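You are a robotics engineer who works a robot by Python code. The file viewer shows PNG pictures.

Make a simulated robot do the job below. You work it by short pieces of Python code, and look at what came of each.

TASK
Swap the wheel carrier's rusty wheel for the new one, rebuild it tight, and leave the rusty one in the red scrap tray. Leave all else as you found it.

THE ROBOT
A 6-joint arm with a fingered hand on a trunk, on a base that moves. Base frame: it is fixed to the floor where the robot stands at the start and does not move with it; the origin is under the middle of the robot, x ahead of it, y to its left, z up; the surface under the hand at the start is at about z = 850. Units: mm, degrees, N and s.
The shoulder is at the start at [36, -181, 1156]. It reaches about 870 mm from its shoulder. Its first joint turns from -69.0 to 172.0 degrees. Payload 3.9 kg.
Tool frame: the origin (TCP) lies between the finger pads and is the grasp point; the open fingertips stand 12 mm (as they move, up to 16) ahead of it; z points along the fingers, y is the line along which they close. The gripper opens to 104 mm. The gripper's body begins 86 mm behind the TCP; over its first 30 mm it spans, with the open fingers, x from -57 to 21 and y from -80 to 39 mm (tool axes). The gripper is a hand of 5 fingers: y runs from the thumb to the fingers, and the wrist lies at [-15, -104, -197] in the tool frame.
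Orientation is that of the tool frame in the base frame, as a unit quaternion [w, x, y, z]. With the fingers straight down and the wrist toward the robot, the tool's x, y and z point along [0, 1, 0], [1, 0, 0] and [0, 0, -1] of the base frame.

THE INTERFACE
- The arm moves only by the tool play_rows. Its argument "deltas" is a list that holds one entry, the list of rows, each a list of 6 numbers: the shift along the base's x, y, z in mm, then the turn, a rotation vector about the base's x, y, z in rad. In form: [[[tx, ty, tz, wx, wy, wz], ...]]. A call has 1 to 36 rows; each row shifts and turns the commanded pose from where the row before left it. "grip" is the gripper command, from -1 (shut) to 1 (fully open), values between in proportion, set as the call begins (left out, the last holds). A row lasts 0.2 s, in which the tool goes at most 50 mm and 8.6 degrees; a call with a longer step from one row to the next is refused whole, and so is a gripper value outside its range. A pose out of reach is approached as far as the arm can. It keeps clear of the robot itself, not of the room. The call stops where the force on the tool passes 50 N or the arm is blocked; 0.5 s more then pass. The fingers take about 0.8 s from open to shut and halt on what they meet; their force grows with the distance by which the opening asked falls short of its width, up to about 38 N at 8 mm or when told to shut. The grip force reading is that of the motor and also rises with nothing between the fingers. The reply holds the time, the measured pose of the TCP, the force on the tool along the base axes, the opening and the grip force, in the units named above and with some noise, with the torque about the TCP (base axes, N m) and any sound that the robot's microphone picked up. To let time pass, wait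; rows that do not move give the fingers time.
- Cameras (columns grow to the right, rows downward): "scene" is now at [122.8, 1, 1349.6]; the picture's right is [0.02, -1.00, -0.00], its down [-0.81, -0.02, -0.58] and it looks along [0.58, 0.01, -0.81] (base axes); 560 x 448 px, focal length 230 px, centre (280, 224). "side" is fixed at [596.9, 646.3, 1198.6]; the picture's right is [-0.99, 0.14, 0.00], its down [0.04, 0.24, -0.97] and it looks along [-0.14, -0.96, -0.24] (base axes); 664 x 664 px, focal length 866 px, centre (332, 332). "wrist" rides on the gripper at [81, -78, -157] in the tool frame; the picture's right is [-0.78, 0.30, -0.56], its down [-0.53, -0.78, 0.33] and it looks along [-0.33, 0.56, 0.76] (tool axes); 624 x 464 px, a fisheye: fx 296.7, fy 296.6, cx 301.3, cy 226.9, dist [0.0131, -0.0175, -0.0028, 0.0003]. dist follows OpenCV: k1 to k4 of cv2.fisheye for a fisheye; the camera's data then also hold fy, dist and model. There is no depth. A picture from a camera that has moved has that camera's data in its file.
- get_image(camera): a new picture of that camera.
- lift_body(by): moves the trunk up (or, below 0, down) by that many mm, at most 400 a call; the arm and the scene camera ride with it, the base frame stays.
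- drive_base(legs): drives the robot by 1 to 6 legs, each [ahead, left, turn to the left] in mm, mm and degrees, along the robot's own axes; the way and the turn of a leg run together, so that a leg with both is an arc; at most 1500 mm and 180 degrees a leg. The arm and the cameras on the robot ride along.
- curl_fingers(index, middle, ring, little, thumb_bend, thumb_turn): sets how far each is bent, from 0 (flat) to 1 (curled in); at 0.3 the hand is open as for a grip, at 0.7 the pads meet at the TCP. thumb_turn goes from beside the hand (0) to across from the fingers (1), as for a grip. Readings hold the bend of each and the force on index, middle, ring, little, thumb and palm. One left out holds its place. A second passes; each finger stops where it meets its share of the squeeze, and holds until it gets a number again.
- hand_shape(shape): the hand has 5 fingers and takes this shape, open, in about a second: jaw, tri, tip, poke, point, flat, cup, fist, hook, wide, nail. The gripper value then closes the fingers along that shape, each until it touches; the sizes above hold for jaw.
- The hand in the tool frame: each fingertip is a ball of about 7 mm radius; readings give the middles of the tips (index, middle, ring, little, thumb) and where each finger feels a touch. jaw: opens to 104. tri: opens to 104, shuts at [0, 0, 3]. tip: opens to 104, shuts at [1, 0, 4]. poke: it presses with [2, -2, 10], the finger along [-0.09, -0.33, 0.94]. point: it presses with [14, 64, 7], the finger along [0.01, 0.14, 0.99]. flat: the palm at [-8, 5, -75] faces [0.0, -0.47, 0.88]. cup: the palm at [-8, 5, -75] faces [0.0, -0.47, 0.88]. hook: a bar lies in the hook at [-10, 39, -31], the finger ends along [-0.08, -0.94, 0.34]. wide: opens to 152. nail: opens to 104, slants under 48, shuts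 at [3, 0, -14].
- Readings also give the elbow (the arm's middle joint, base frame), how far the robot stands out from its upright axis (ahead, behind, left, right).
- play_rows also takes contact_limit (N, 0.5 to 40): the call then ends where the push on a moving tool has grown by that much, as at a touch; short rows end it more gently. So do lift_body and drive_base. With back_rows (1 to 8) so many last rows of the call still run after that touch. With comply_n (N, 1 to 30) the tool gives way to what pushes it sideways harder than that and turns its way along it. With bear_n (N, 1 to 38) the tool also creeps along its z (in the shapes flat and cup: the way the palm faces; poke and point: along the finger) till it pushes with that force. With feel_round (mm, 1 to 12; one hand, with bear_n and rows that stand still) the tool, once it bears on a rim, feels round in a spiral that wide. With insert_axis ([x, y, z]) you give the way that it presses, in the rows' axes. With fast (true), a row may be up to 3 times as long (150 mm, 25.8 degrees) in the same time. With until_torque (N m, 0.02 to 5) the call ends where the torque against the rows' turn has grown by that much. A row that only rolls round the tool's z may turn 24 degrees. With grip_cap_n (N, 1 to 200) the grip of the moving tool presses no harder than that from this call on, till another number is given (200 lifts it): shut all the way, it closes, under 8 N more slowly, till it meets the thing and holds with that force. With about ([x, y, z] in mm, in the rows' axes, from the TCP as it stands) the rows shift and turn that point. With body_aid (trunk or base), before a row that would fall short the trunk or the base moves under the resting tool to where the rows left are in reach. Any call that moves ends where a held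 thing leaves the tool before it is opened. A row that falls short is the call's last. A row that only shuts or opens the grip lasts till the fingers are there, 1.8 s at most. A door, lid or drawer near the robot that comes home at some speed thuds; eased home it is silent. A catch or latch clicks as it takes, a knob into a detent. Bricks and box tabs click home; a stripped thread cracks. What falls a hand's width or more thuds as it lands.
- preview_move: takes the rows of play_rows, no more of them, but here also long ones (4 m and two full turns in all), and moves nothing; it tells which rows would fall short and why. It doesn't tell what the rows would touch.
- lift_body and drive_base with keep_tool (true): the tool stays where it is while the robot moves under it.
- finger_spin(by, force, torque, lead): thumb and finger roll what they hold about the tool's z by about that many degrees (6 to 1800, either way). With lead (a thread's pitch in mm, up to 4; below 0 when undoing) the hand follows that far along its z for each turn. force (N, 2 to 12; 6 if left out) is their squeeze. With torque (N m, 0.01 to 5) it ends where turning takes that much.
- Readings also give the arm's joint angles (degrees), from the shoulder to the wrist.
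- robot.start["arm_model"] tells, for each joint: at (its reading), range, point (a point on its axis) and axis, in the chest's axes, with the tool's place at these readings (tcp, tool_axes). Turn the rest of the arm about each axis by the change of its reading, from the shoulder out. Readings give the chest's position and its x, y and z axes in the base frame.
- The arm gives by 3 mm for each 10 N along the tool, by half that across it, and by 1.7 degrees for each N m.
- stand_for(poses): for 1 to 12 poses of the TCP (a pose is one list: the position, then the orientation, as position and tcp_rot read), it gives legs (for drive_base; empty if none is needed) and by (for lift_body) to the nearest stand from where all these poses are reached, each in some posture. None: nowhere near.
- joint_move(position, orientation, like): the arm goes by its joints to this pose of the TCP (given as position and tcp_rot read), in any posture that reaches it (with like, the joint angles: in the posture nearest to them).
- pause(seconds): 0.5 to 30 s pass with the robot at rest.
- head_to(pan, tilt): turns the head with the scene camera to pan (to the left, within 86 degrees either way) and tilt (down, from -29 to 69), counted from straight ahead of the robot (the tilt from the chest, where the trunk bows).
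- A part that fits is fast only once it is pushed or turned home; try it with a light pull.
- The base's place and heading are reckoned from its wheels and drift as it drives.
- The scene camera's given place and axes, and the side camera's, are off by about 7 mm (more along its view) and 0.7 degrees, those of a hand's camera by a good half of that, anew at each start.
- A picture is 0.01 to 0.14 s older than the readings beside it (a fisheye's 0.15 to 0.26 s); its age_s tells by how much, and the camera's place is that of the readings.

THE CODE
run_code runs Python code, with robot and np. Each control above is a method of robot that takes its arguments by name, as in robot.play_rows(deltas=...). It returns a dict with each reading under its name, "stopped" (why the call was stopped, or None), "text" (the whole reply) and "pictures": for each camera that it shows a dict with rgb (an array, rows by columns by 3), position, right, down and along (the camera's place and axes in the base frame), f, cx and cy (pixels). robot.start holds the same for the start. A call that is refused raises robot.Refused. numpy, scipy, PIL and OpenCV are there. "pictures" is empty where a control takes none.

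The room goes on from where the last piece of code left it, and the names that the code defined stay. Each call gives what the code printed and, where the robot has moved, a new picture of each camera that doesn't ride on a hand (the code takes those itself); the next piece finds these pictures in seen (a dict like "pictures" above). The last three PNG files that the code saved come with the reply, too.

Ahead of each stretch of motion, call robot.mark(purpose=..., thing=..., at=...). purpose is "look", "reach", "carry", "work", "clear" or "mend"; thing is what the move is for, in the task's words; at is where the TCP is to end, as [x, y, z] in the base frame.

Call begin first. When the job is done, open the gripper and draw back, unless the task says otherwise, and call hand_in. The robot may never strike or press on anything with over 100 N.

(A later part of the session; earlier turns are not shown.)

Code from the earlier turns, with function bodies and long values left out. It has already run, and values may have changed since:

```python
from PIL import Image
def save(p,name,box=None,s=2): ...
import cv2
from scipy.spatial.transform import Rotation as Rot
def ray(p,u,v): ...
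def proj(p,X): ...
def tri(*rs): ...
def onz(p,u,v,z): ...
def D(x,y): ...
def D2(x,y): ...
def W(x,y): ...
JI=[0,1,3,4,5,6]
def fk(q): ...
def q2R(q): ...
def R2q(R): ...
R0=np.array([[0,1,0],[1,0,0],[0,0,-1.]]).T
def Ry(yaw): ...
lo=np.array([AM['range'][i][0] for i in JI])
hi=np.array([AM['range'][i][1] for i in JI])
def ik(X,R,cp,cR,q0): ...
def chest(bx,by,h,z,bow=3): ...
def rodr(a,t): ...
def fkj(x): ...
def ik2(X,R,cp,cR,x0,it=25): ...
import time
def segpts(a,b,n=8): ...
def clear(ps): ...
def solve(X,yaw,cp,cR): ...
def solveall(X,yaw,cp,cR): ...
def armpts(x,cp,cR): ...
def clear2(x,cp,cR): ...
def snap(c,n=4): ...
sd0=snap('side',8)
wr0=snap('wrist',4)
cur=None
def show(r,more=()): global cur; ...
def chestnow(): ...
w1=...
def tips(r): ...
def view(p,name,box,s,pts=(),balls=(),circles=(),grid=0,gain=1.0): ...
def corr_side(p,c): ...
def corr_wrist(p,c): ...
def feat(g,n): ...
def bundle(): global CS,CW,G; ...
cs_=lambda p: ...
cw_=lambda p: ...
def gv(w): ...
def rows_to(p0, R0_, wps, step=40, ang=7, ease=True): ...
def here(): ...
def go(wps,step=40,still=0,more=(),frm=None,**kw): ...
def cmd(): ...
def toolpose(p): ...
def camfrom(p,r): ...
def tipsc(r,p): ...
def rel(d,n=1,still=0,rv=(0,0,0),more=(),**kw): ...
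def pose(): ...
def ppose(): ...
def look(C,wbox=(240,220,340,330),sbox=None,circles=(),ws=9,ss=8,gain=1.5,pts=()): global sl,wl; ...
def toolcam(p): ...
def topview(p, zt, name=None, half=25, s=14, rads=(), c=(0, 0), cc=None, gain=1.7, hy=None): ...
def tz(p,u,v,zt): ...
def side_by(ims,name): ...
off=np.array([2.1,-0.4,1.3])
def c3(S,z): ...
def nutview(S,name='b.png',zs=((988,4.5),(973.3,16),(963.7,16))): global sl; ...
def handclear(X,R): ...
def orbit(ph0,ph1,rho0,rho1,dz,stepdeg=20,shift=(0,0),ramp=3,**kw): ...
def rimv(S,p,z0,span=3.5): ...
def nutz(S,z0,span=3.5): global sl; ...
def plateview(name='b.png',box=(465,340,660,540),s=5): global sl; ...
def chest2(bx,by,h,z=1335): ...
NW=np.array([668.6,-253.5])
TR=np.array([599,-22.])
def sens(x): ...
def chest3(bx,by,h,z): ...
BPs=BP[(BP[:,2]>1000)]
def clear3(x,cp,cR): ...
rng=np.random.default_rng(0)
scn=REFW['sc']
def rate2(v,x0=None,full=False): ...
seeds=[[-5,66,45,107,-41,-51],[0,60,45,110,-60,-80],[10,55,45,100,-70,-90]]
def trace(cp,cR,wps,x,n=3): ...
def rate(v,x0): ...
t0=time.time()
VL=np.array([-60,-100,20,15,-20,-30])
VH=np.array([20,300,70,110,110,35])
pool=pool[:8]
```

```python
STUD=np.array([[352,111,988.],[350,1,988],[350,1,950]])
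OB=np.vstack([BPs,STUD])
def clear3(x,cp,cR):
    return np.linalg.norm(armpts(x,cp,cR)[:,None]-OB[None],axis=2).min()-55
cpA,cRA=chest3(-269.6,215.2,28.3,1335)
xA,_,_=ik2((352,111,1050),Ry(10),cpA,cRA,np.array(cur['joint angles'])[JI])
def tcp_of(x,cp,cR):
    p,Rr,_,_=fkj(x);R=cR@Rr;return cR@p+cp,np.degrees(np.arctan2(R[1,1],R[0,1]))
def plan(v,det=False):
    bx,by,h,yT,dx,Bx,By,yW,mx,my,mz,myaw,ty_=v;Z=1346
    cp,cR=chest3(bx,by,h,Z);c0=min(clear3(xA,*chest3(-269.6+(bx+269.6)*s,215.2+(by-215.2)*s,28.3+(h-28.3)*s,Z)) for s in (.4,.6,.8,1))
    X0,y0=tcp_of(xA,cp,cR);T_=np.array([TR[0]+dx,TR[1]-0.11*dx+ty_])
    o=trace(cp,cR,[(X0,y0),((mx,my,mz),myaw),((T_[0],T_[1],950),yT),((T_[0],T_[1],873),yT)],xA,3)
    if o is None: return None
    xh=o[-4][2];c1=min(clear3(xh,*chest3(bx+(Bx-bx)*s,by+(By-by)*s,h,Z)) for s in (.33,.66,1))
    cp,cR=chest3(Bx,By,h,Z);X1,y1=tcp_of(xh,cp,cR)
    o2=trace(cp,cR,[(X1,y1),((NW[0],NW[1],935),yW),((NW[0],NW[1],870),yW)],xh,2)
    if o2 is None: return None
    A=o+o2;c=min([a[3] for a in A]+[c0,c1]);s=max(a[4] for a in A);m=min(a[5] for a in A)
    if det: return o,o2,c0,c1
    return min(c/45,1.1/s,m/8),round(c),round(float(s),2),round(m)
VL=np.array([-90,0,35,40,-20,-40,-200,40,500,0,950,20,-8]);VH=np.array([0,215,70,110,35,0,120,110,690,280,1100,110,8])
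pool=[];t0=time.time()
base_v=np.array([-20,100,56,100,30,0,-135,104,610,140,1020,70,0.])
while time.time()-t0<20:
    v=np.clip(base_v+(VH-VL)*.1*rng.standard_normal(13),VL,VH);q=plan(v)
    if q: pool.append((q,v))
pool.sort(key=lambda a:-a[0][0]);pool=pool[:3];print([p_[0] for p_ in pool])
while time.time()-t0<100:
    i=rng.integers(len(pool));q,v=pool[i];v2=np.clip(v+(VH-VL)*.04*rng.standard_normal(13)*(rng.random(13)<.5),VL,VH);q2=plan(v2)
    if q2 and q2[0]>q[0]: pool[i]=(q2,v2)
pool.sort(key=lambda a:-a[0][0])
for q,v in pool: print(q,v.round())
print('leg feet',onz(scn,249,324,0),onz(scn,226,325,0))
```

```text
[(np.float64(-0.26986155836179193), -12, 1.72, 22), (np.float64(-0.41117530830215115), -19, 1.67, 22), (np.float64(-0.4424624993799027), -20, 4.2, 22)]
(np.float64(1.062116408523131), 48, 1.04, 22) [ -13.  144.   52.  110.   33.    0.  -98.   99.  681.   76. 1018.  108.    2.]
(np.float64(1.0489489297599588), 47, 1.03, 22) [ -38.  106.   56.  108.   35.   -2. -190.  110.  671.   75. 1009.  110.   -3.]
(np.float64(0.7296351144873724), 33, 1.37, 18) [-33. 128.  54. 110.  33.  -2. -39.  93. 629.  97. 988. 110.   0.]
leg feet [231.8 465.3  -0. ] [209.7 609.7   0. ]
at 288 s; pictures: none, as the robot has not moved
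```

```python
def enh(p,s=2):
    a=p['rgb'].astype(np.float32);g=a.mean(2);b=cv2.GaussianBlur(g,(0,0),12);h=np.clip(128+(cv2.GaussianBlur(g,(0,0),1)-b)*22,0,255).astype(np.uint8)
    im=Image.fromarray(h).convert('RGB');return im.resize((im.width*s,im.height*s))
enh(wr0).save('a.png');enh(w1).save('b.png')
for uv in [(100,380),(50,478),(0,580)]: print('far edge',onz(cs_(sd0),*uv,852)-off)
o,o2,c0,c1=plan(pool[0][1],True)
for cpp,oo in ((chest3(-13,144,52,1346),o),(chest3(0,-98,52,1346),o2)):
    for a in oo: print(a[0].round(),round(a[1]),a[2].round(),round(a[3]),round(a[4],2),'elbow',a[6].round(),'maxx',armpts(a[2],*cpp)[:,0].max().round())
```

```text
far edge [ 751.9 -519.   850.7]
far edge [ 762.2 -186.   850.7]
far edge [766.6  10.6 850.7]
[ 596.  299. 1061.] 34 [ 20.  28. 109.  16. -93.  23.] 48 0.27 elbow [ 340.   40. 1083.] maxx 546.0
[ 625.  224. 1047.] 59 [  1.  64. 109.  58. -62.  11.] 51 0.59 elbow [ 392. -121. 1202.] maxx 601.0
[ 653.  150. 1032.] 84 [ -6.  80.  92. 102. -53. -38.] 130 0.93 elbow [ 410. -145. 1288.] maxx 660.0
[ 681.   76. 1018.] 108 [ 19.  66.  63.  97. -90. -79.] 85 0.62 elbow [ 421.  -93. 1230.] maxx 729.0
[665.  43. 995.] 109 [  6.  72.  65. 108. -83. -84.] 99 0.71 elbow [ 411. -126. 1250.] maxx 713.0
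[649.  10. 973.] 109 [ -7.  78.  65. 120. -76. -91.] 117 0.84 elbow [ 406. -146. 1274.] maxx 697.0
[632. -24. 950.] 110 [ -19.   81.   63.  130.  -71. -100.] 131 1.04 elbow [ 404. -155. 1290.] maxx 682.0
[632. -24. 924.] 110 [-11.  74.  61. 120. -75. -99.] 97 0.76 elbow [ 397. -150. 1253.] maxx 682.0
[632. -24. 899.] 110 [  -5.   68.   56.  112.  -78. -100.] 69 0.7 elbow [ 393. -137. 1223.] maxx 682.0
[632. -24. 873.] 110 [   2.   63.   50.  105.  -80. -103.] 48 0.74 elbow [ 392. -117. 1198.] maxx 682.0
[ 646. -266.  950.] 110 [ -19.   81.   63.  130.  -71. -100.] 134 1.04 elbow [ 417. -397. 1290.] maxx 695.0
[ 657. -260.  943.] 105 [-14.  78.  62. 125. -71. -94.] 118 0.88 elbow [ 414. -395. 1272.] maxx 697.0
[ 669. -254.  935.] 99 [-10.  75.  61. 120. -69. -89.] 105 0.78 elbow [ 413. -390. 1257.] maxx 700.0
[ 669. -254.  902.] 99 [ -2.  68.  55. 111. -73. -91.] 74 0.71 elbow [ 409. -374. 1220.] maxx 700.0
[ 669. -254.  870.] 99 [  7.  61.  46. 102. -76. -96.] 52 0.81 elbow [ 410. -346. 1192.] maxx 700.0
at 288 s; pictures: a.png, b.png
```

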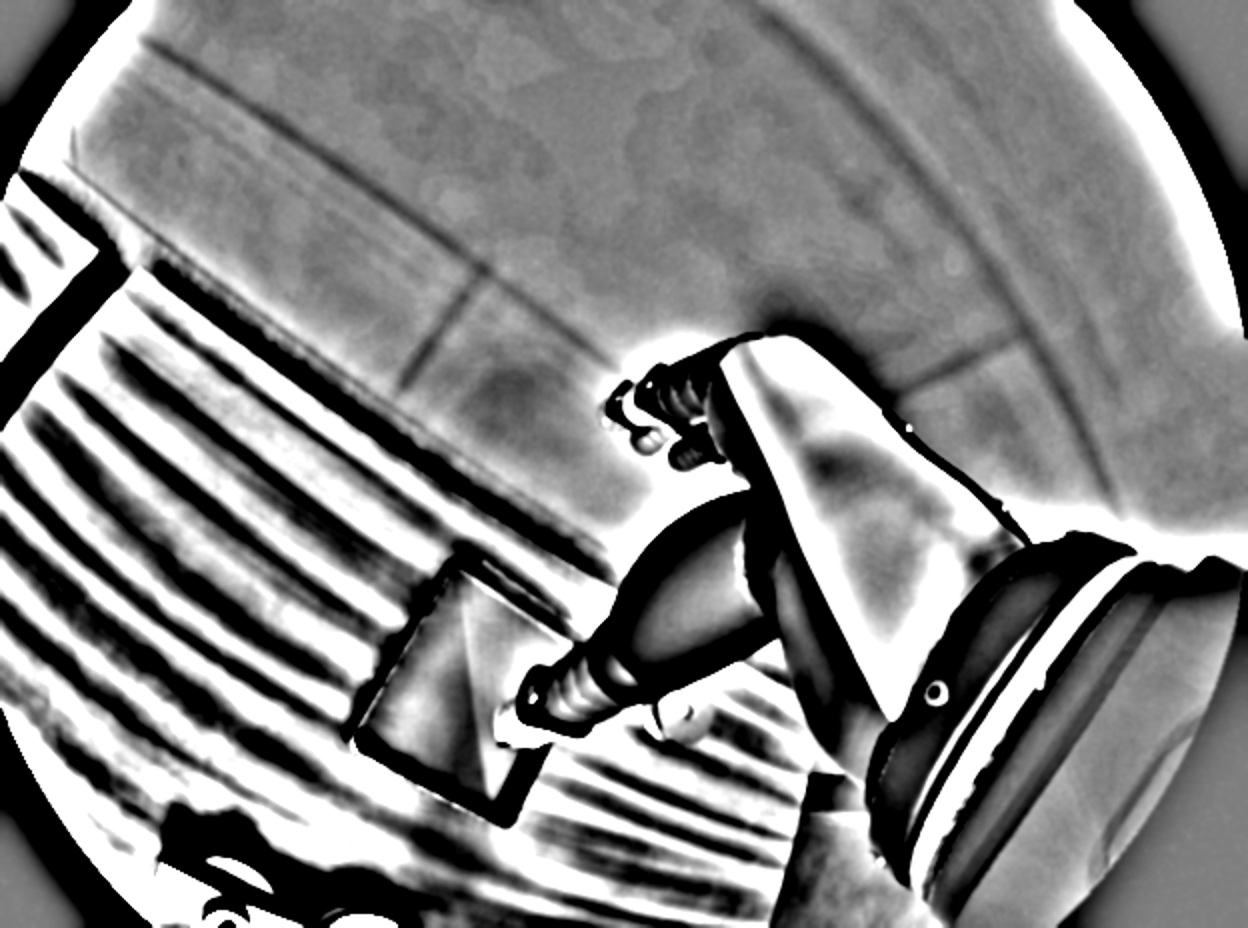

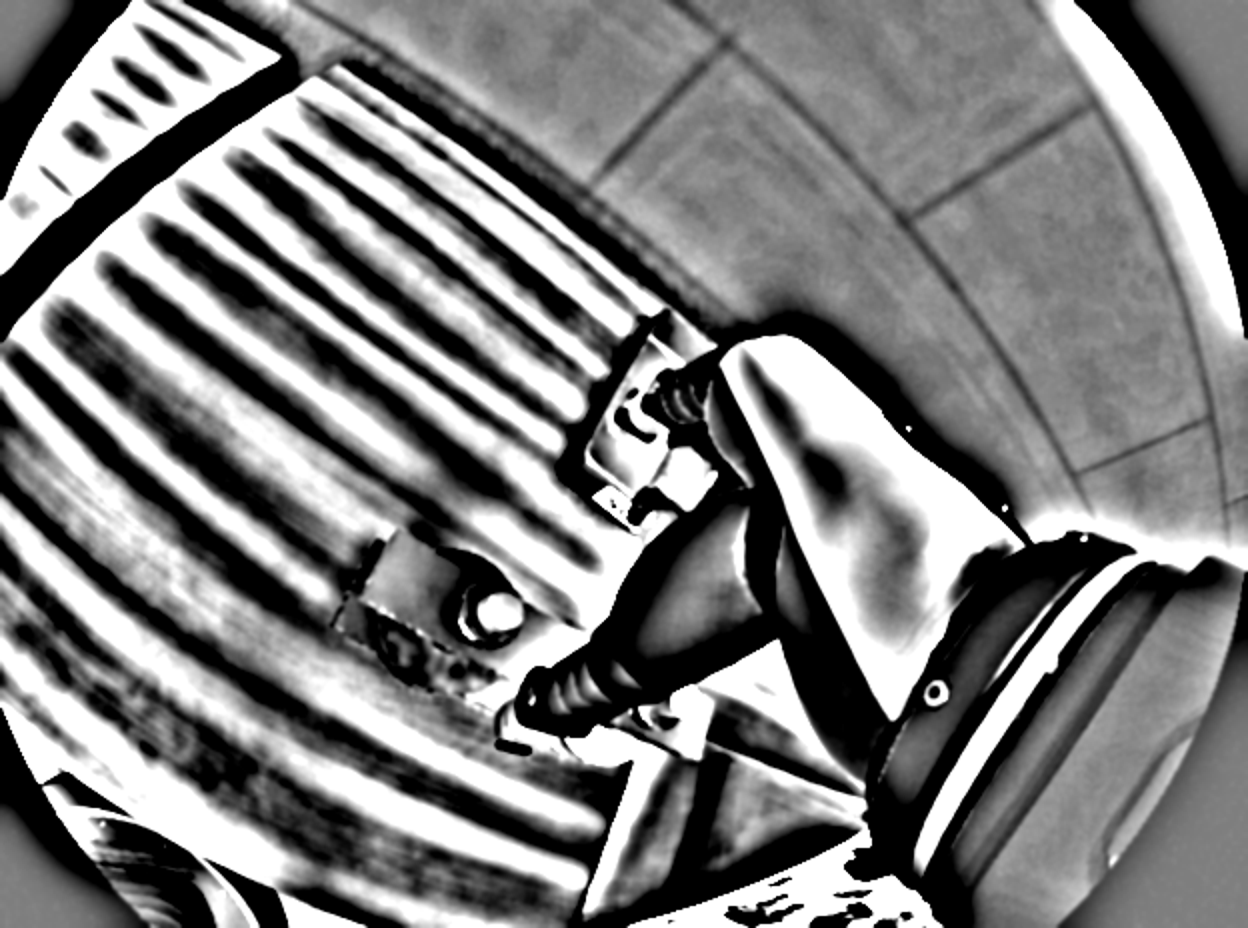

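```python
Wa=lambda x,y:ray(cw_(wr0),x/2-.5,y/2-.5);Wb=lambda x,y:ray(cw_(w1),x/2-.5,y/2-.5)
print(tri(Wa(486,270),Wb(730,42)),tri(Wa(1026,335),Wb(1092,105)),tri(Wa(400,392),Wb(592,188)))
print('table corner',tri(Wa(142,269),Wb(338,65)))
```

```text
(array([ 790.5,  161.5, 1097.5]), [2.0, 2.0]) (array([ 783.9,  -62.9, 1319.4]), [3.3, 3.3]) (array([809.7, 160.2, 877.5]), [0.7, 0.7])
table corner (array([775.7, 460.2, 848. ]), [2.3, 2.3])
at 288 s; pictures: none, as the robot has not moved
```

```python
def plan(v,det=False):
    bx,by,h,yT,dx,Bx,By,yW,mx,my,mz,myaw,ty_=v;Z=1335
    cp,cR=chest3(bx,by,h,Z);c0=min(clear3(xA,*chest3(-269.6+(bx+269.6)*s,215.2+(by-215.2)*s,28.3+(h-28.3)*s,Z)) for s in (.4,.6,.8,1))
    X0,y0=tcp_of(xA,cp,cR);T_=np.array([TR[0]+dx,TR[1]-0.11*dx+ty_])
    o=trace(cp,cR,[(X0,y0),((mx,my,mz),myaw),((T_[0],T_[1],942),yT),((T_[0],T_[1],873),yT)],xA,3)
    if o is None: return None
    mxx=max(armpts(a[2],cp,cR)[:,0].max() for a in o)
    xh=o[-4][2];c1=min(clear3(xh,*chest3(bx+(Bx-bx)*s,by+(By-by)*s,h,Z)) for s in (.33,.66,1))
    cp,cR=chest3(Bx,By,h,Z);X1,y1=tcp_of(xh,cp,cR)
    o2=trace(cp,cR,[(X1,y1),((NW[0],NW[1],935),yW),((NW[0],NW[1],870),yW)],xh,2)
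    if o2 is None: return None
    mxx=max(mxx,max(armpts(a[2],cp,cR)[:,0].max() for a in o2))
    A=o+o2;c=min([a[3] for a in A]+[c0,c1]);s=max(a[4] for a in A);m=min(a[5] for a in A);j2=max(a[2][1] for a in A)
    if det: return o,o2,c0,c1
    return min(c/40,1.0/s,m/8,(90-j2)/12,(735-mxx)/33),round(c),round(float(s),2),round(m),round(j2),round(mxx)
VL=np.array([-90,0,35,40,-20,-40,-200,40,500,0,950,20,-8]);VH=np.array([-5,215,70,110,33,-5,120,110,690,280,1100,110,8])
pool=[];t0=time.time()
base_v=np.array([-13,135,52,108,33,-5,-110,99,640,100,1000,95,0.])
while time.time()-t0<15:
    v=np.clip(base_v+(VH-VL)*.05*rng.standard_normal(13),VL,VH);q=plan(v)
    if q: pool.append((q,v))
pool.sort(key=lambda a:-a[0][0]);pool=pool[:2]
while time.time()-t0<95:
    i=rng.integers(len(pool));q,v=pool[i];v2=np.clip(v+(VH-VL)*.03*rng.standard_normal(13)*(rng.random(13)<.4),VL,VH);q2=plan(v2)
    if q2 and q2[0]>q[0]: pool[i]=(q2,v2)
pool.sort(key=lambda a:-a[0][0])
for q,v in pool: print(q,v.round())
V=pool[0][1];o,o2,c0,c1=plan(V,True);print(c0,c1)
for a in o+o2: print(a[0].round(),round(a[1]),a[2].round(),round(a[3]),round(a[4],2),'elbow',a[6].round())
```

```text
(np.float64(0.7965534950893526), 32, 1.05, 22, 80, 709) [ -15.  154.   49.  107.   30.   -7. -116.  104.  659.   67. 1005.  110.   -1.]
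(np.float64(0.709554681302318), 28, 1.03, 22, 81, 695) [-13. 136.  51. 110.  32.  -7. -73.  93. 645.  84. 986. 110.  -2.]
36.97037790681989 105.69567208705575
[ 603.  281. 1050.] 31 [ 20.  28. 109.  16. -93.  23.] 37 0.27 elbow [ 334.   35. 1072.]
[ 621.  209. 1035.] 57 [  1.  64. 109.  59. -63.  10.] 32 0.59 elbow [ 378. -128. 1189.]
[ 640.  138. 1020.] 84 [ -6.  80.  94. 102. -53. -39.] 117 0.92 elbow [ 395. -154. 1277.]
[ 659.   67. 1005.] 110 [ 15.  67.  69. 100. -89. -79.] 71 0.57 elbow [ 404. -111. 1220.]
[649.  36. 984.] 109 [  5.  72.  69. 109. -82. -83.] 84 0.66 elbow [ 396. -136. 1238.]
[639.   5. 963.] 108 [ -5.  76.  67. 117. -77. -89.] 97 0.77 elbow [ 391. -152. 1255.]
[629. -26. 942.] 107 [-13.  79.  64. 124. -73. -96.] 105 0.87 elbow [ 388. -160. 1265.]
[629. -26. 919.] 107 [ -7.  73.  62. 116. -76. -96.] 75 0.72 elbow [ 383. -152. 1235.]
[629. -26. 896.] 107 [ -2.  68.  58. 110. -78. -97.] 52 0.67 elbow [ 381. -140. 1210.]
[629. -26. 873.] 107 [   3.   63.   52.  104.  -81. -100.] 34 0.69 elbow [ 381. -123. 1189.]
[ 637. -297.  942.] 107 [-13.  79.  64. 124. -73. -96.] 107 0.87 elbow [ 396. -430. 1265.]
[ 653. -275.  939.] 106 [ -1.  72.  62. 112. -78. -90.] 78 0.7 elbow [ 396. -413. 1231.]
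[ 669. -254.  935.] 104 [  9.  66.  59. 102. -82. -87.] 59 0.65 elbow [ 402. -388. 1206.]
[ 669. -254.  902.] 104 [ 14.  60.  52.  95. -83. -91.] 42 0.68 elbow [ 403. -366. 1185.]
[ 669. -254.  870.] 104 [ 21.  55.  41.  88. -84. -98.] 33 1.05 elbow [ 409. -334. 1171.]
at 288 s; pictures: none, as the robot has not moved
```

```python
def leg_to(x,y,h):
    x0,y0,h0=cur['robot x, y, heading'];th=h-h0
    d=Rot.from_euler('z',-h0-th/2,degrees=True).apply([x-x0,y-y0,0])/np.sinc(th/360)
    return [float(d[0]),float(d[1]),float(th)]
robot.mark(purpose='carry',thing='rusty wheel',at=[629,-26,875])
r=go([((352,111,1030),R0,15),((352,111,1066),Ry(10),18)])
xA=np.array(r['joint angles'])[JI]
print([round(clear3(xA,*chest3(-269.6+(-15+269.6)*s,215.2+(150-215.2)*s,28.3+(51-28.3)*s,1335))) for s in np.linspace(0,1,9)])
r=show(robot.drive_base(legs=[leg_to(-15,150,51)]),['robot x, y, heading','chest position','elbow','stands out'])
```

```text
stopped: None
time: 288.8 | position: [350.3, 110.6, 1064.6] | tcp_rot: [0.0, 0.643, 0.766, 0.0] | contact_force: [0.5, 0.1, -9.3] | torque: [-0.07, -0.01, 0.01] | grip_width: 66.9 | grasp_force: 23.9 | finger forces: [12.7, 11.1, 0.1, 0.1, 23.0, 0.0] | joint angles: [21.1, 29.4, 0.0, 111.3, 17.4, -96.0, 23.9]
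  >> touch: [[8.5, 37.0, -2.7], [-7.7, 33.1, 2.4], -, -, [1.2, -39.7, -2.7]]
  >> joints allow a turn about the tool's z of: [70.0, -100.0]
[145, 155, 135, 104, 79, 61, 52, 49, 43]
stopped: stopped in leg 1: the robot was blocked (the scanner: something stands in the base's way); the commanded pose is now the measured one
time: 294.9 | position: [544.7, 237.2, 1064.5] | tcp_rot: [0.001, 0.524, 0.852, -0.001] | contact_force: [0.3, 0.6, -8.8] | torque: [-0.03, -0.02, 0.02] | grip_width: 67.0 | grasp_force: 23.9 | finger forces: [13.0, 11.5, 0.0, 0.0, 22.9, 0.0] | joint angles: [21.1, 29.5, 0.0, 111.4, 17.4, -96.0, 24.1] | robot x, y, heading: [-80.1, 156.0, 45.4] | chest position: [-96.1, 133.2, 1335.4] | elbow: [265.8, 14.6, 1078.5] | stands out: [561.0, 317.0, 284.0, 454.0]
  >> touch: [[7.9, 37.5, -2.8], [-8.4, 33.1, 2.3], -, -, [1.1, -39.5, -2.9]]
  >> stops so far: 1
  >> stopped in leg 1: the robot was blocked (the scanner: something stands in the base's way); the commanded pose is now the measured one
at 295 s; pictures: scene, side
```

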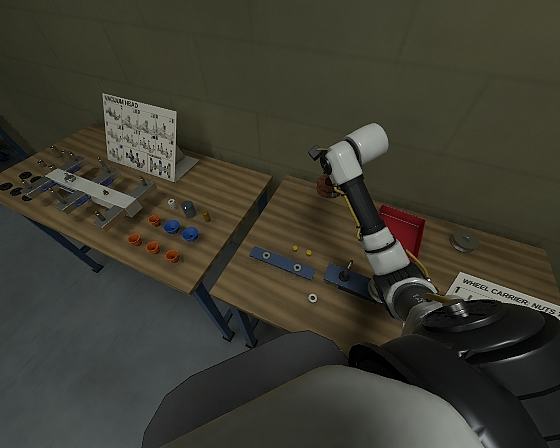

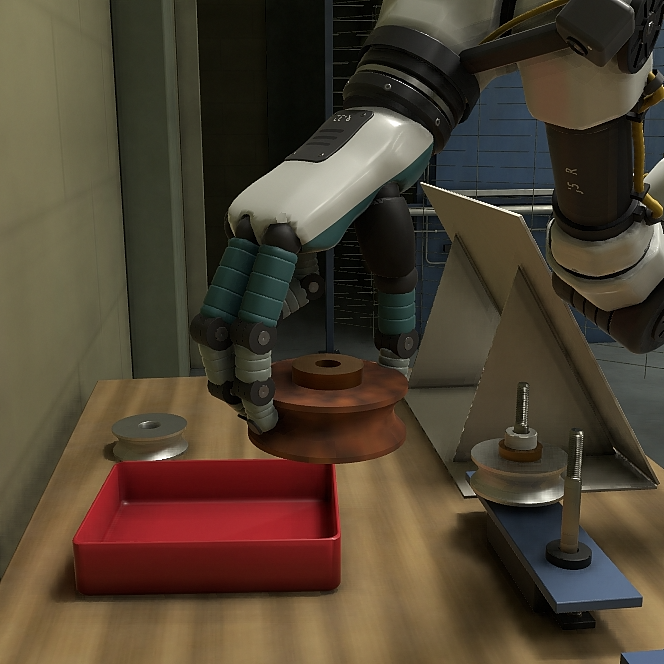

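```python
def ext(h):
    c,s=np.cos(np.radians(h)),abs(np.sin(np.radians(h)));return max(184*c+129*s,150*c+160*s)
def bxmax(h): return 140-ext(h)
print(bxmax(45.4))
def rate(v,x0):
    by,h,yw,z=v;bx=bxmax(h)-3
    cp,cR=chest3(bx,by,h,z);c=999;s=0;m=99;x=x0;xs=[];mxx=0
    for X in [(0,0,870),(0,0,925)]:
        x,e,ps=ik2(np.array(X)+[NW[0],NW[1],0],Ry(yw),cp,cR,x,25)
        if e>1: return None
        c=min(c,clear3(x,cp,cR));s=max(s,sens(x));m=min(m,(x-lo).min(),(hi-x).min());xs.append(x);mxx=max(mxx,armpts(x,cp,cR)[:,0].max())
    if (xs[0][1]-90)*(xs[1][1]-90)<0: return None
    return min(c/40,1.2/s,m/8,(735-mxx)/30),round(c),round(float(s),2),round(m),xs[0],round(bx)
seeds=[[-5,66,45,107,-41,-51],[0,60,45,110,-60,-80],[10,55,45,100,-70,-90],[-40,70,70,30,-30,90],[20,50,40,40,-40,10],[-45,122,100,55,-52,130],[-45,110,70,90,-40,60],[-50,100,50,140,-40,-60]]
for zl,zh in ((1335,1348),(1180,1335)):
    t0=time.time();pool=[]
    VL=np.array([-520,0,-100,zl]);VH=np.array([200,100,120,zh])
    while time.time()-t0<25:
        v=VL+(VH-VL)*rng.random(4);q=rate(v,seeds[rng.integers(len(seeds))])
        if q: pool.append((q,v))
    pool.sort(key=lambda a:-a[0][0]);pool=pool[:10]
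    while time.time()-t0<50:
        i=rng.integers(len(pool));q,v=pool[i];v2=np.clip(v+(VH-VL)*.025*rng.standard_normal(4),VL,VH);q2=rate(v2,q[4])
        if q2 and q2[0]>q[0]: pool[i]=(q2,v2)
    pool.sort(key=lambda a:-a[0][0]);print(zl)
    for q,v in pool: print(round(q[0],2),q[1:4],q[5],v.round(),q[4].round())
```

```text
-81.04752168394845
1335
1.99 (80, 0.6, 57) -45 [-520.   81.   66. 1346.] [  0.  56.  64.  66. -40. -11.]
1.98 (80, 0.61, 56) -46 [-520.   80.   61. 1342.] [ -1.  56.  67.  59. -39.  -1.]
1.97 (79, 0.6, 57) -47 [-520.   80.   62. 1336.] [ -0.  56.  67.  60. -40.  -3.]
1.97 (81, 0.61, 56) -45 [-520.   81.   64. 1345.] [ -1.  56.  65.  64. -39.  -7.]
1.97 (79, 0.6, 57) -47 [-519.   80.   61. 1336.] [ -0.  56.  67.  59. -40.  -1.]
1.93 (79, 0.62, 58) -45 [-520.   81.   72. 1342.] [  2.  57.  62.  73. -42. -22.]
1.89 (75, 0.64, 55) -49 [-502.   79.   63. 1336.] [ -1.  57.  67.  63. -40.  -6.]
1.82 (74, 0.66, 56) -49 [-494.   79.   73. 1342.] [  0.  58.  63.  77. -42. -26.]
1.28 (52, 0.94, 13) -10 [-452.   95.  -80. 1342.] [  -5.   57.   60.   44. -102.  150.]
1.03 (42, 1.17, 32) -77 [-138.   60.   70. 1343.] [ -1.  66.  42. 111. -55. -73.]
1180
2.3 (93, 0.5, 18) -58 [-520.   74.   19. 1213.] [-48. 111.  90.  46. -33. 110.]
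2.23 (89, 0.5, 18) -79 [-213.   57.  -44. 1220.] [-48. 114.  93.  66. -57. 136.]
2.19 (88, 0.5, 18) -77 [-307.   60.  -12. 1224.] [-48. 112.  95.  49. -45. 125.]
2.18 (88, 0.52, 17) -72 [-289.   64.  -48. 1221.] [-49. 114.  92.  74. -61. 142.]
2.17 (87, 0.45, 18) -80 [-196.   55.  -50. 1212.] [-48. 116.  92.  72. -59. 138.]
2.17 (87, 0.42, 18) -77 [-333.   59.   -6. 1215.] [-48. 115.  95.  48. -41. 122.]
2.13 (85, 0.46, 17) -67 [-371.   68.  -33. 1218.] [-49. 116.  93.  69. -57. 138.]
2.12 (85, 0.42, 17) -78 [-346.   58.    9. 1215.] [-49. 114.  93.  41. -31. 114.]
2.04 (82, 0.31, 17) -82 [-186.   48.  -48. 1183.] [-49. 129.  92.  79. -53. 135.]
2.03 (82, 0.55, 16) -49 [-440.   79.  -48. 1221.] [-50. 115.  88.  84. -65. 146.]
at 295 s; pictures: none, as the robot has not moved
```

```python
cp,cR=chestnow();xN=np.array(cur['joint angles'])[JI];X0=np.array(cur['position']);y0=tcp_of(xN,cp,cR)[1];print(y0)
for tx_ in (560,595,630):
  for yw in (-50,-30,-6,20,50,84,110):
    T_=(tx_,-22-0.11*(tx_-599))
    o=trace(cp,cR,[(X0,y0),((T_[0],T_[1]+40,1000),yw),((T_[0],T_[1],942),yw),((T_[0],T_[1],873),yw)],xN,4)
    if o: print(tx_,yw,'clear',round(min(a[3] for a in o)),round(o[-1][3]),'sens',round(max(a[4] for a in o),2),'m',round(min(a[5] for a in o)),o[-1][2].round(),o[-1][6].round())
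for by in (-100,-160,-220,-280,-340,-400):
    best=None
    for h in (55,62,69,76,83):
        for yw in (50,65,80,95,110):
            q=rate((by,h,yw,1335),[0,60,50,100,-55,-70])
            if q and (best is None or q[0]>best[0][0]): best=(q,h,yw)
    if best: print(by,best[0][1:4],best[0][5],best[1:],best[0][4].round())
```

```text
26.86517424028125
560 -50 clear -30 -25 sens 0.42 m 5 [ -5.  41.  89.   4. -89.  97.] [ 218. -113. 1083.]
560 -30 clear -44 -43 sens 2.97 m 20 [-15.  48.  95.   9. -74.  89.] [ 213. -161. 1114.]
595 -50 clear -36 -21 sens 0.35 m 9 [  2.  40.  80.   3. -85.  92.] [ 238.  -89. 1083.]
595 -30 clear -46 -39 sens 0.58 m 20 [ -8.  47.  87.   9. -72.  82.] [ 228. -136. 1105.]
630 -50 clear -32 -13 sens 0.4 m 14 [ 10.  39.  69.   1. -81.  87.] [ 259.  -60. 1088.]
630 -30 clear -50 -35 sens 0.41 m 20 [  1.  45.  77.   9. -69.  76.] [ 246. -107. 1100.]
630 -6 clear -45 -45 sens 2.12 m 20 [ -9.  52.  81.  22. -52.  59.] [ 243. -152. 1130.]
-100 (31, 2.1, 32) -80 (55, 50) [-12.  68.  58. 104. -38. -44.]
-160 (42, 1.38, 33) -75 (62, 80) [  5.  65.  36. 109. -63. -82.]
-220 (29, 0.86, 44) -75 (62, 80) [  6.  63.  46. 101. -60. -72.]
-280 (48, 1.17, 37) -66 (69, 95) [  8.  63.  39. 105. -67. -85.]
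-340 (40, 0.78, 53) -66 (69, 80) [ -1.  63.  58.  98. -50. -55.]
-400 (54, 0.85, 46) -55 (76, 95) [  3.  64.  49. 104. -58. -71.]
at 295 s; pictures: none, as the robot has not moved
```

```python
print(cur.keys())
from PIL import Image
for c in ['scene','side','wrist']:
    p=robot.get_image(camera=c)['pictures'][c]
    Image.fromarray(p['rgb']).resize((p['rgb'].shape[1]*2,p['rgb'].shape[0]*2),Image.LANCZOS).save(f'now_{c}.png')
```

```text
dict_keys(['stopped', 'text', 'time', 'position', 'tcp_rot', 'contact_force', 'torque', 'grip_width', 'grasp_force', 'shape', 'bend', 'finger forces', 'fingertips', 'touch', 'joint angles', 'elbow', 'trunk travel left (down, up)', 'robot x, y, heading', 'stands out', 'chest position', 'chest axes', 'head pan, tilt', 'stops so far', 'stopped in leg 1', 'pictures'])
at 295 s; pictures: now_scene.png, now_side.png, now_wrist.png
```

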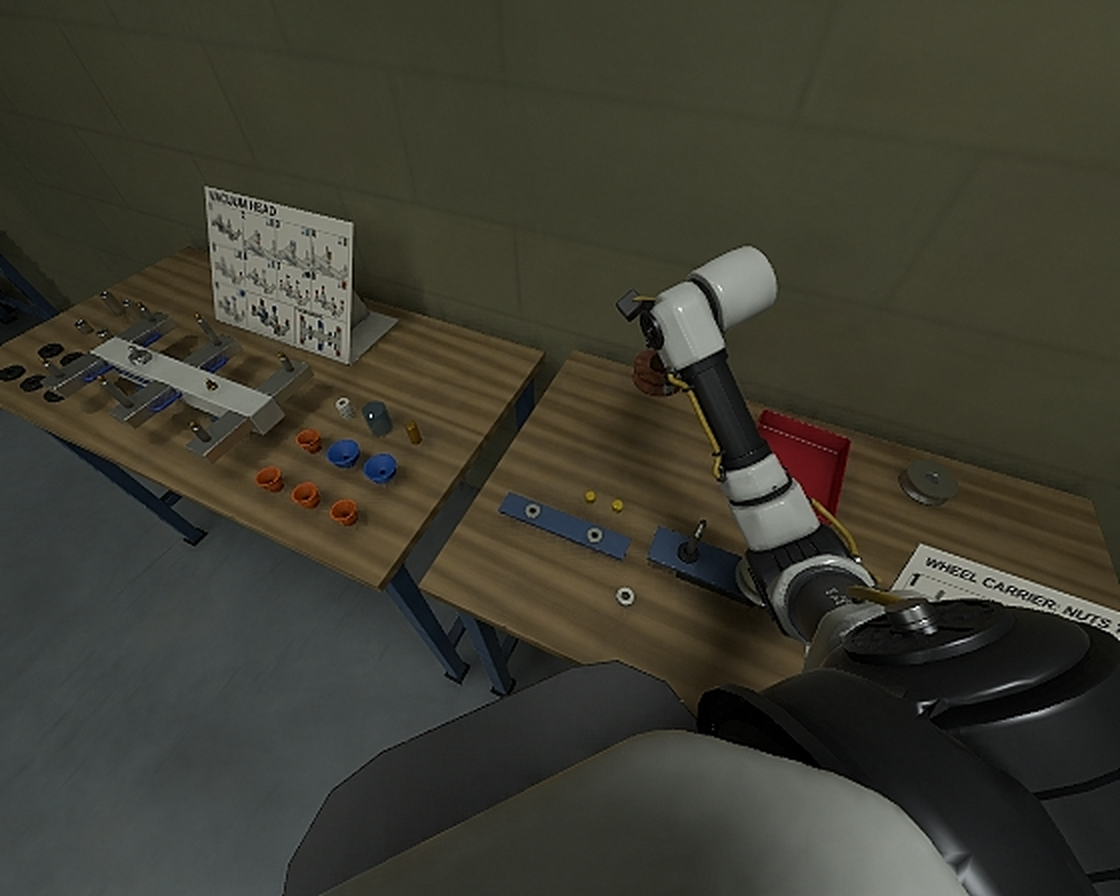

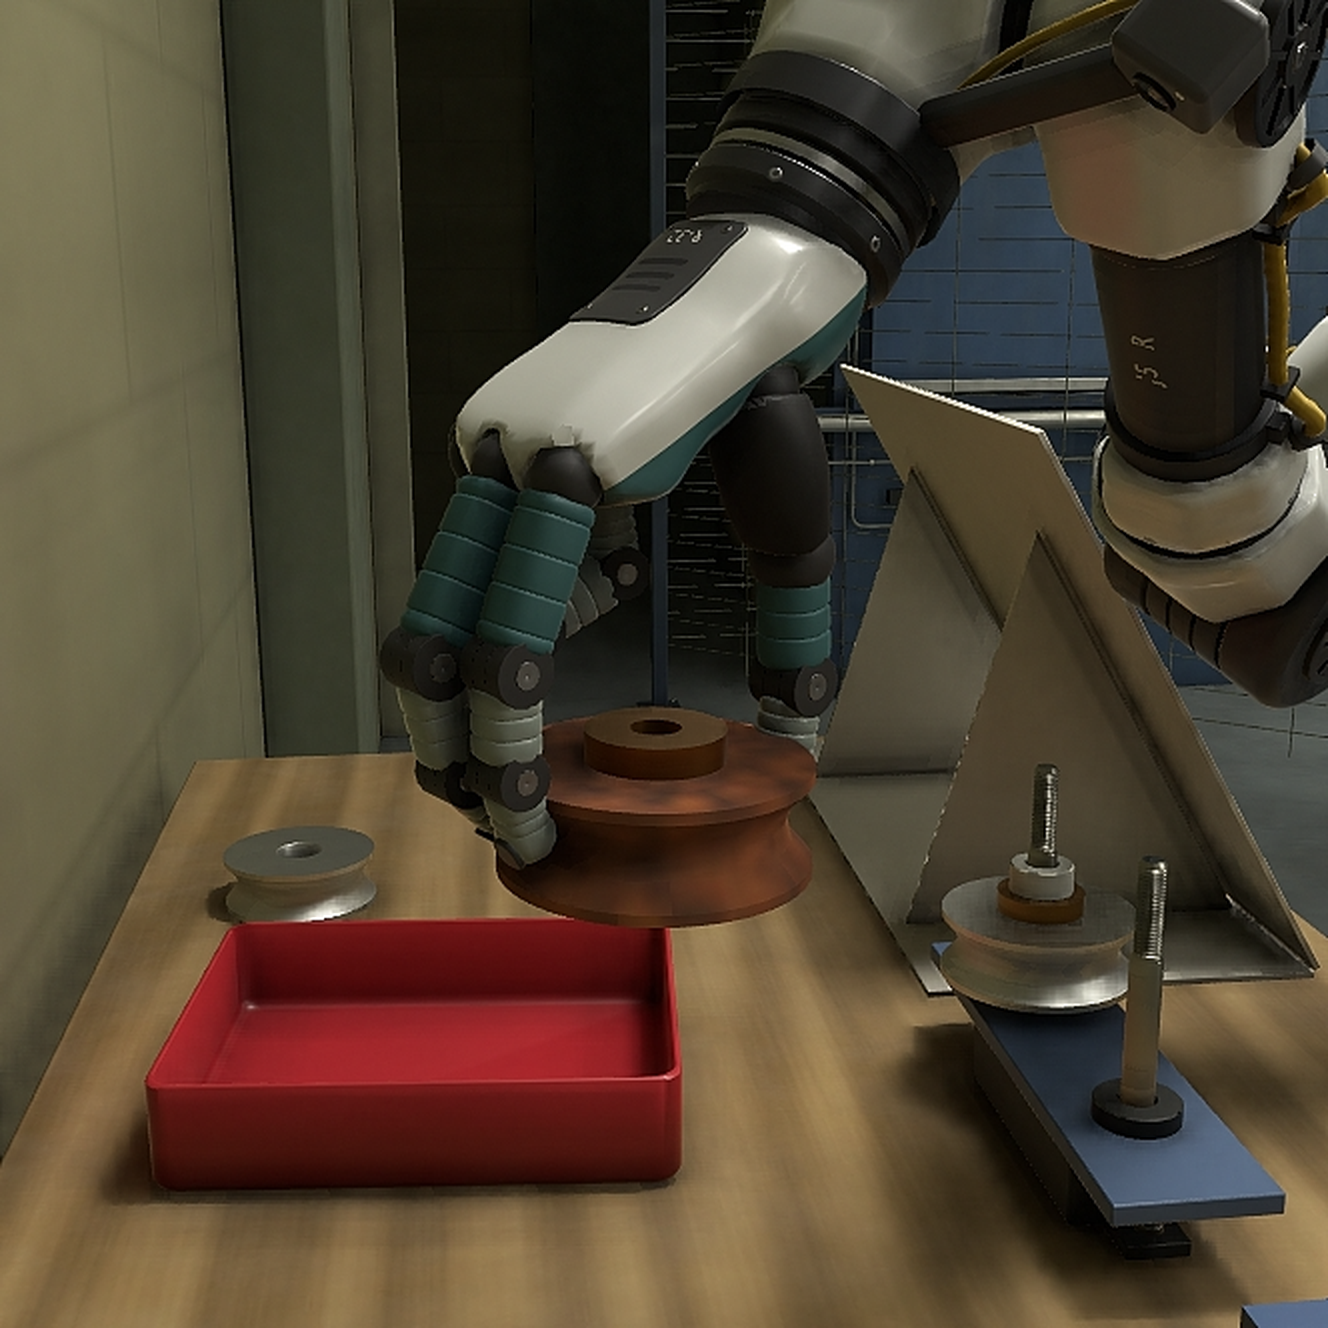

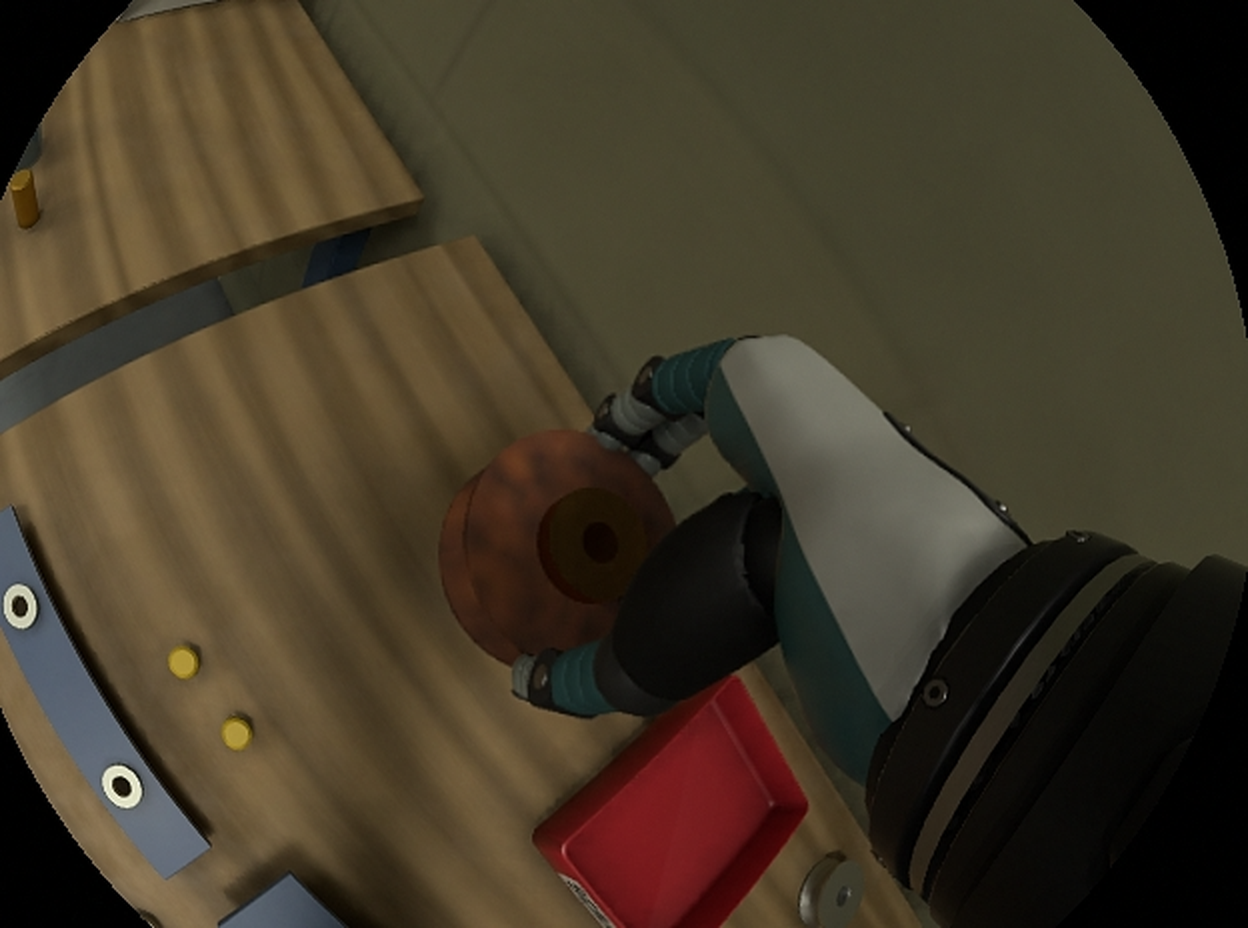

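```python
import time
t0=time.time()
def rateP(XY,by,h,yw,x0,zs=(872,935),z=1335):
    bx=bxmax(h)-4
    cp,cR=chest3(bx,by,h,z);c=999;s=0;m=99;x=x0;xs=[];mxx=0
    for zz in zs:
        x,e,ps=ik2([XY[0],XY[1],zz],Ry(yw),cp,cR,x,25)
        if e>1: return None
        c=min(c,clear3(x,cp,cR));s=max(s,sens(x));m=min(m,(x-lo).min(),(hi-x).min());xs.append(x);mxx=max(mxx,armpts(x,cp,cR)[:,0].max())
    if max(q[1] for q in xs)>86: return None
    return min(c/40,1.2/s,m/8,(735-mxx)/30),round(c),round(float(s),2),round(m),np.round(xs[0]),np.round(xs[-1]),round(bx)
x0=np.array([3,64,49,104,-58,-71.])
print(lo,hi,NW,TR)
res={}
for h in (55,62,69,76,83):
  for by in (-400,-340,-280,-220,-160,-100,-40,20,80):
    for nm,XY in (('N',NW[:2]),('T',(600,-35))):
        best=None
        for yw in range(50,141,10):
            r=rateP(XY,by,h,yw,x0)
            if r and (best is None or r[0]>best[1][0]): best=(yw,r)
        res[h,by,nm]=best
    f=lambda b: '-' if b is None else f"yaw{b[0]} sc{b[1][0]:.2f} c{b[1][1]} s{b[1][2]} m{b[1][3]} {b[1][4]}"
    print(h,by,'N:',f(res[h,by,'N']),'| T:',f(res[h,by,'T']))
  if time.time()-t0>200: break
print(time.time()-t0)
```

```text
[ -66.  -23.    2. -164. -115. -172.] [170. 147. 144. 164. 115. 172.] [ 668.6 -253.5] [599. -22.]
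55 -400 N: yaw70 sc-0.34 c-14 s2.83 m25 [ 48.  34.  27.  53. -57. -57.] | T: -
55 -340 N: yaw70 sc-0.51 c-20 s0.93 m41 [ 34.  41.  43.  61. -60. -52.] | T: yaw70 sc-0.60 c-24 s2.5 m23 [ 54.  17.  25.  34. -50. -42.]
55 -280 N: yaw80 sc0.16 c6 s2.53 m28 [ 39.  46.  30.  70. -67. -74.] | T: yaw80 sc-0.98 c-39 s0.84 m41 [ 43.  24.  43.  45. -62. -50.]
55 -220 N: yaw80 sc0.40 c21 s3.0 m27 [ 35.  51.  29.  77. -69. -79.] | T: yaw100 sc-0.53 c-21 s1.81 m30 [ 47.  31.  32.  57. -74. -78.]
55 -160 N: yaw60 sc0.23 c9 s0.8 m54 [  3.  62.  56.  92. -49. -49.] | T: yaw110 sc-0.26 c-10 s2.47 m26 [ 47.  36.  30.  61. -82. -91.]
55 -100 N: yaw60 sc0.66 c27 s1.28 m38 [  0.  65.  47. 105. -51. -61.] | T: yaw110 sc-0.38 c-15 s0.96 m28 [ 34.  43.  44.  72. -84. -88.]
55 -40 N: yaw60 sc0.00 c39 s4879.26 m19 [ 18.  64.  21. 101. -62. -81.] | T: yaw120 sc0.24 c9 s2.66 m21 [  39.   46.   30.   70.  -91. -106.]
55 20 N: - | T: yaw80 sc0.51 c20 s1.65 m37 [-10.  66.  72. 102. -49. -59.]
55 80 N: - | T: yaw90 sc0.79 c34 s1.51 m24 [ -8.  68.  59. 114. -61. -81.]
62 -400 N: yaw80 sc0.21 c8 s1.46 m33 [ 37.  43.  35.  66. -63. -62.] | T: yaw60 sc-0.72 c-29 s1.87 m24 [ 52.  18.  26.  24. -44. -21.]
62 -340 N: yaw80 sc0.06 c2 s0.87 m44 [ 24.  51.  46.  77. -62. -61.] | T: yaw80 sc-0.94 c-38 s0.95 m38 [ 43.  27.  40.  45. -59. -46.]
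62 -280 N: yaw90 sc0.33 c36 s3.64 m26 [ 33.  53.  28.  81. -72. -84.] | T: yaw100 sc-0.35 c-14 s1.49 m33 [ 45.  33.  35.  58. -71. -73.]
62 -220 N: yaw70 sc0.76 c38 s1.58 m35 [ -6.  66.  57. 105. -47. -56.] | T: yaw110 sc-0.06 c-2 s1.25 m31 [ 39.  39.  38.  66. -79. -83.]
62 -160 N: yaw80 sc0.87 c42 s1.38 m29 [  5.  65.  37. 109. -64. -82.] | T: yaw120 sc0.24 c10 s1.49 m25 [ 37.  44.  36.  71. -86. -96.]
62 -100 N: - | T: yaw80 sc0.33 c13 s1.17 m43 [ -9.  62.  79.  88. -45. -41.]
62 -40 N: - | T: yaw100 sc0.84 c34 s1.15 m35 [ -6.  66.  65. 108. -61. -77.]
62 20 N: - | T: yaw110 sc0.95 c43 s1.27 m26 [ -5.  67.  54. 113. -72. -95.]
62 80 N: - | T: yaw120 sc0.88 c41 s1.36 m28 [   5.   65.   37.  106.  -87. -113.]
69 -400 N: yaw60 sc0.86 c34 s0.6 m58 [  1.  56.  68.  65. -43. -13.] | T: yaw80 sc-0.65 c-26 s1.27 m33 [ 45.  29.  35.  45. -55. -44.]
69 -340 N: yaw80 sc1.03 c41 s0.93 m51 [ -0.  63.  58.  98. -50. -55.] | T: yaw100 sc-0.04 c-1 s1.59 m32 [ 44.  36.  34.  60. -68. -69.]
69 -280 N: yaw90 sc0.96 c53 s1.25 m31 [ -0.  66.  46. 110. -60. -78.] | T: yaw110 sc0.07 c3 s1.02 m35 [ 35.  42.  42.  70. -75. -77.]
69 -220 N: - | T: yaw120 sc0.31 c12 s0.95 m31 [ 29.  48.  44.  78. -82. -88.]
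69 -160 N: yaw90 sc0.01 c65 s89.69 m1 [   5.   67.   19.  116.  -74. -101.] | T: yaw100 sc0.88 c35 s0.86 m49 [ -4.  63.  70.  99. -56. -63.]
69 -100 N: - | T: yaw120 sc1.08 c43 s0.84 m40 [  0.  64.  57. 106. -74. -91.]
69 -40 N: - | T: yaw130 sc1.11 c52 s1.08 m32 [  -2.   66.   50.  109.  -82. -107.]
69 20 N: - | T: yaw140 sc0.97 c53 s1.24 m23 [   1.   66.   39.  105.  -92. -123.]
69 80 N: - | T: yaw140 sc0.31 c64 s3.91 m19 [   4.   66.   27.  103.  -96. -134.]
76 -400 N: yaw100 sc1.13 c50 s0.98 m40 [ 10.  62.  42. 100. -65. -78.] | T: yaw100 sc0.33 c13 s2.7 m26 [ 45.  38.  28.  60. -64. -68.]
76 -340 N: yaw100 sc0.75 c70 s1.61 m17 [ -5.  68.  45. 117. -62. -85.] | T: yaw110 sc0.29 c12 s0.98 m40 [ 32.  45.  43.  72. -72. -73.]
76 -280 N: yaw110 sc0.00 c70 s3148.59 m18 [  13.   65.   21.  106.  -80. -107.] | T: yaw90 sc0.54 c22 s0.6 m56 [ -1.  58.  74.  81. -49. -38.]
76 -220 N: - | T: yaw110 sc1.22 c51 s0.98 m42 [ -4.  64.  66. 104. -59. -71.]
76 -160 N: - | T: yaw130 sc1.23 c58 s0.98 m35 [ -2.  65.  56. 109. -75. -96.]
76 -100 N: - | T: -
76 -40 N: - | T: -
76 20 N: - | T: -
76 80 N: - | T: -
83 -400 N: - | T: yaw110 sc0.54 c21 s1.05 m40 [ 30.  48.  42.  74. -68. -69.]
83 -340 N: yaw120 sc0.04 c80 s3.1 m6 [  -0.   68.   27.  117.  -79. -109.] | T: yaw90 sc1.15 c46 s0.85 m47 [ -6.  61.  74.  82. -43. -31.]
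83 -280 N: - | T: yaw130 sc1.30 c52 s0.69 m40 [  8.  61.  52. 100. -75. -89.]
83 -220 N: - | T: yaw140 sc1.13 c71 s1.06 m32 [  -2.   66.   53.  110.  -78. -101.]
83 -160 N: - | T: -
83 -100 N: - | T: -
83 -40 N: - | T: -
83 20 N: - | T: -
83 80 N: - | T: -
15.11625075340271
at 295 s; pictures: none, as the robot has not moved
```

```python
cp,cR=chestnow()
qn=np.array(cur['joint angles'])
print(qn,JI)
xn=qn[JI] if len(qn)==7 else qn
p,R=here();print(p,tcp_of(xn,cp,cR))
def ptr(tr):
    if tr is None: print('  none');return
    for X,yw,x,c,s,m,el in tr: print('  ',np.round(X),round(yw),np.round(x),'c',round(c),'s',round(s,2),'m',round(m),np.round(el))
for wps in ([(p,27),((570,200,1070),75),((585,100,1070),100),((570,-30,1060),100)],
            [(p,27),((560,220,1064),90),((580,120,1040),120),((570,-30,1020),110)]):
    ptr(trace(cp,cR,wps,xn,3));print()
```

```text
[ 21.1  29.5   0.  111.4  17.4 -96.   24.1] [0, 1, 3, 4, 5, 6]
[ 544.7  237.2 1064.5] (array([ 542.2,  235.8, 1068.1]), np.float64(26.86517424028125))
  none

   [ 545.  237. 1064.] 27 [ 21.  29. 110.  17. -95.  24.] c 46 s 0.28 m 20 [ 266.   14. 1077.]
   [ 550.  231. 1064.] 48 [ 19.  41. 109.  40. -86.  10.] c -5 s 0.32 m 29 [ 288.  -42. 1108.]
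   [ 555.  226. 1064.] 69 [ 21.  47. 103.  59. -83. -11.] c -19 s 0.31 m 32 [ 307.  -60. 1135.]
   [ 560.  220. 1064.] 90 [ 29.  47.  92.  71. -91. -36.] c -3 s 0.32 m 24 [ 324.  -40. 1149.]
   [ 567.  187. 1056.] 100 [ 29.  50.  86.  79. -94. -50.] c 0 s 0.34 m 21 [ 330.  -53. 1164.]
   [ 573.  153. 1048.] 110 [  32.   51.   78.   83. -100.  -64.] c 10 s 0.38 m 15 [ 336.  -54. 1175.]
   [ 580.  120. 1040.] 120 [  36.   51.   69.   82. -108.  -78.] c 23 s 0.46 m 7 [ 344.  -45. 1184.]
   [ 577.   70. 1033.] 117 [  26.   60.   71.   92. -102.  -79.] c 29 s 0.45 m 13 [ 332.  -98. 1200.]
   [ 573.   20. 1027.] 113 [ 15.  69.  71. 103. -94. -82.] c 60 s 0.59 m 21 [ 320. -143. 1231.]
   [ 570.  -30. 1020.] 110 [  3.  79.  68. 115. -86. -88.] c 99 s 0.88 m 29 [ 312. -172. 1270.]
at 295 s; pictures: none, as the robot has not moved
```

```python
rng=np.random.default_rng(0)
def pathscore(W,cp,cR,xn,n=4):
    tr=trace(cp,cR,W,xn,n)
    if tr is None: return -9,None
    c=min(t[3] for t in tr);s=max(t[4] for t in tr);m=min(t[5] for t in tr);j2=max(t[2][1] for t in tr)
    L=sum(np.linalg.norm(np.array(W[i+1][0])-np.array(W[i][0])) for i in range(len(W)-1))
    return min(c/44,1.3/s,m/8,(88-j2)/8)-L/4000,tr
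best=(-9,None,None)
t0=time.time()
base=np.array([560,260,1170,60, 590,150,1160,105, 575,-10,1020,108.])
sg=np.array([40,40,50,20]*2+[10,10,20,4.])
v=base.copy()
while time.time()-t0<40:
    w=v+sg*rng.normal(size=12)*rng.choice([0.2,0.5,1]) if best[1] is not None else v
    w[8:]=np.clip(w[8:],[555,-50,985,100],[600,20,1080,115])
    W=[(p,27)]+[(w[4*i:4*i+3],w[4*i+3]) for i in range(3)]
    sc,tr=pathscore(W,cp,cR,xn)
    if sc>best[0]: best=(sc,W,tr);v=w
    elif best[1] is None: v=base+sg*rng.normal(size=12)
print(best[0],[(np.round(a),round(b)) for a,b in best[1]]);ptr(best[2])
```

```text
0.9235839836944026 [(array([ 545.,  237., 1064.]), 27), (array([ 638.,  242., 1137.]), 38), (array([ 653.,  136., 1156.]), 87), (array([ 571.,  -12., 1004.]), 110)]
   [ 545.  237. 1064.] 27 [ 21.  29. 110.  17. -95.  24.] c 46 s 0.28 m 20 [ 266.   14. 1077.]
   [ 568.  238. 1083.] 30 [ 26.  31. 106.  22. -95.  20.] c 47 s 0.27 m 20 [ 286.   19. 1094.]
   [ 591.  240. 1101.] 32 [ 31.  33. 101.  25. -95.  15.] c 55 s 0.28 m 20 [ 304.   27. 1112.]
   [ 614.  241. 1119.] 35 [ 37.  33.  95.  27. -94.  10.] c 66 s 0.3 m 21 [ 320.   40. 1131.]
   [ 638.  242. 1137.] 38 [ 43.  33.  88.  29. -94.   4.] c 84 s 0.33 m 21 [ 335.   54. 1152.]
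   [ 641.  215. 1142.] 50 [ 42.  41.  87.  44. -93.  -6.] c 54 s 0.34 m 22 [ 345.   15. 1169.]
   [ 645.  189. 1147.] 62 [ 43.  47.  82.  56. -93. -19.] c 48 s 0.37 m 22 [ 354.  -11. 1189.]
   [ 649.  162. 1151.] 75 [ 47.  50.  75.  65. -97. -34.] c 62 s 0.42 m 18 [ 362.  -18. 1210.]
   [ 653.  136. 1156.] 87 [  54.   50.   64.   67. -104.  -51.] c 88 s 0.53 m 11 [ 372.  -10. 1234.]
   [ 632.   99. 1118.] 93 [  42.   57.   69.   80. -100.  -56.] c 55 s 0.46 m 15 [ 355.  -63. 1221.]
   [ 612.   62. 1080.] 99 [ 29.  64.  71.  91. -95. -64.] c 53 s 0.53 m 20 [ 338. -109. 1224.]
   [ 592.   25. 1042.] 104 [ 17.  70.  70. 101. -91. -74.] c 64 s 0.61 m 24 [ 323. -141. 1235.]
   [ 571.  -12. 1004.] 110 [  7.  73.  68. 108. -88. -86.] c 74 s 0.7 m 27 [ 313. -160. 1244.]
at 295 s; pictures: none, as the robot has not moved
```

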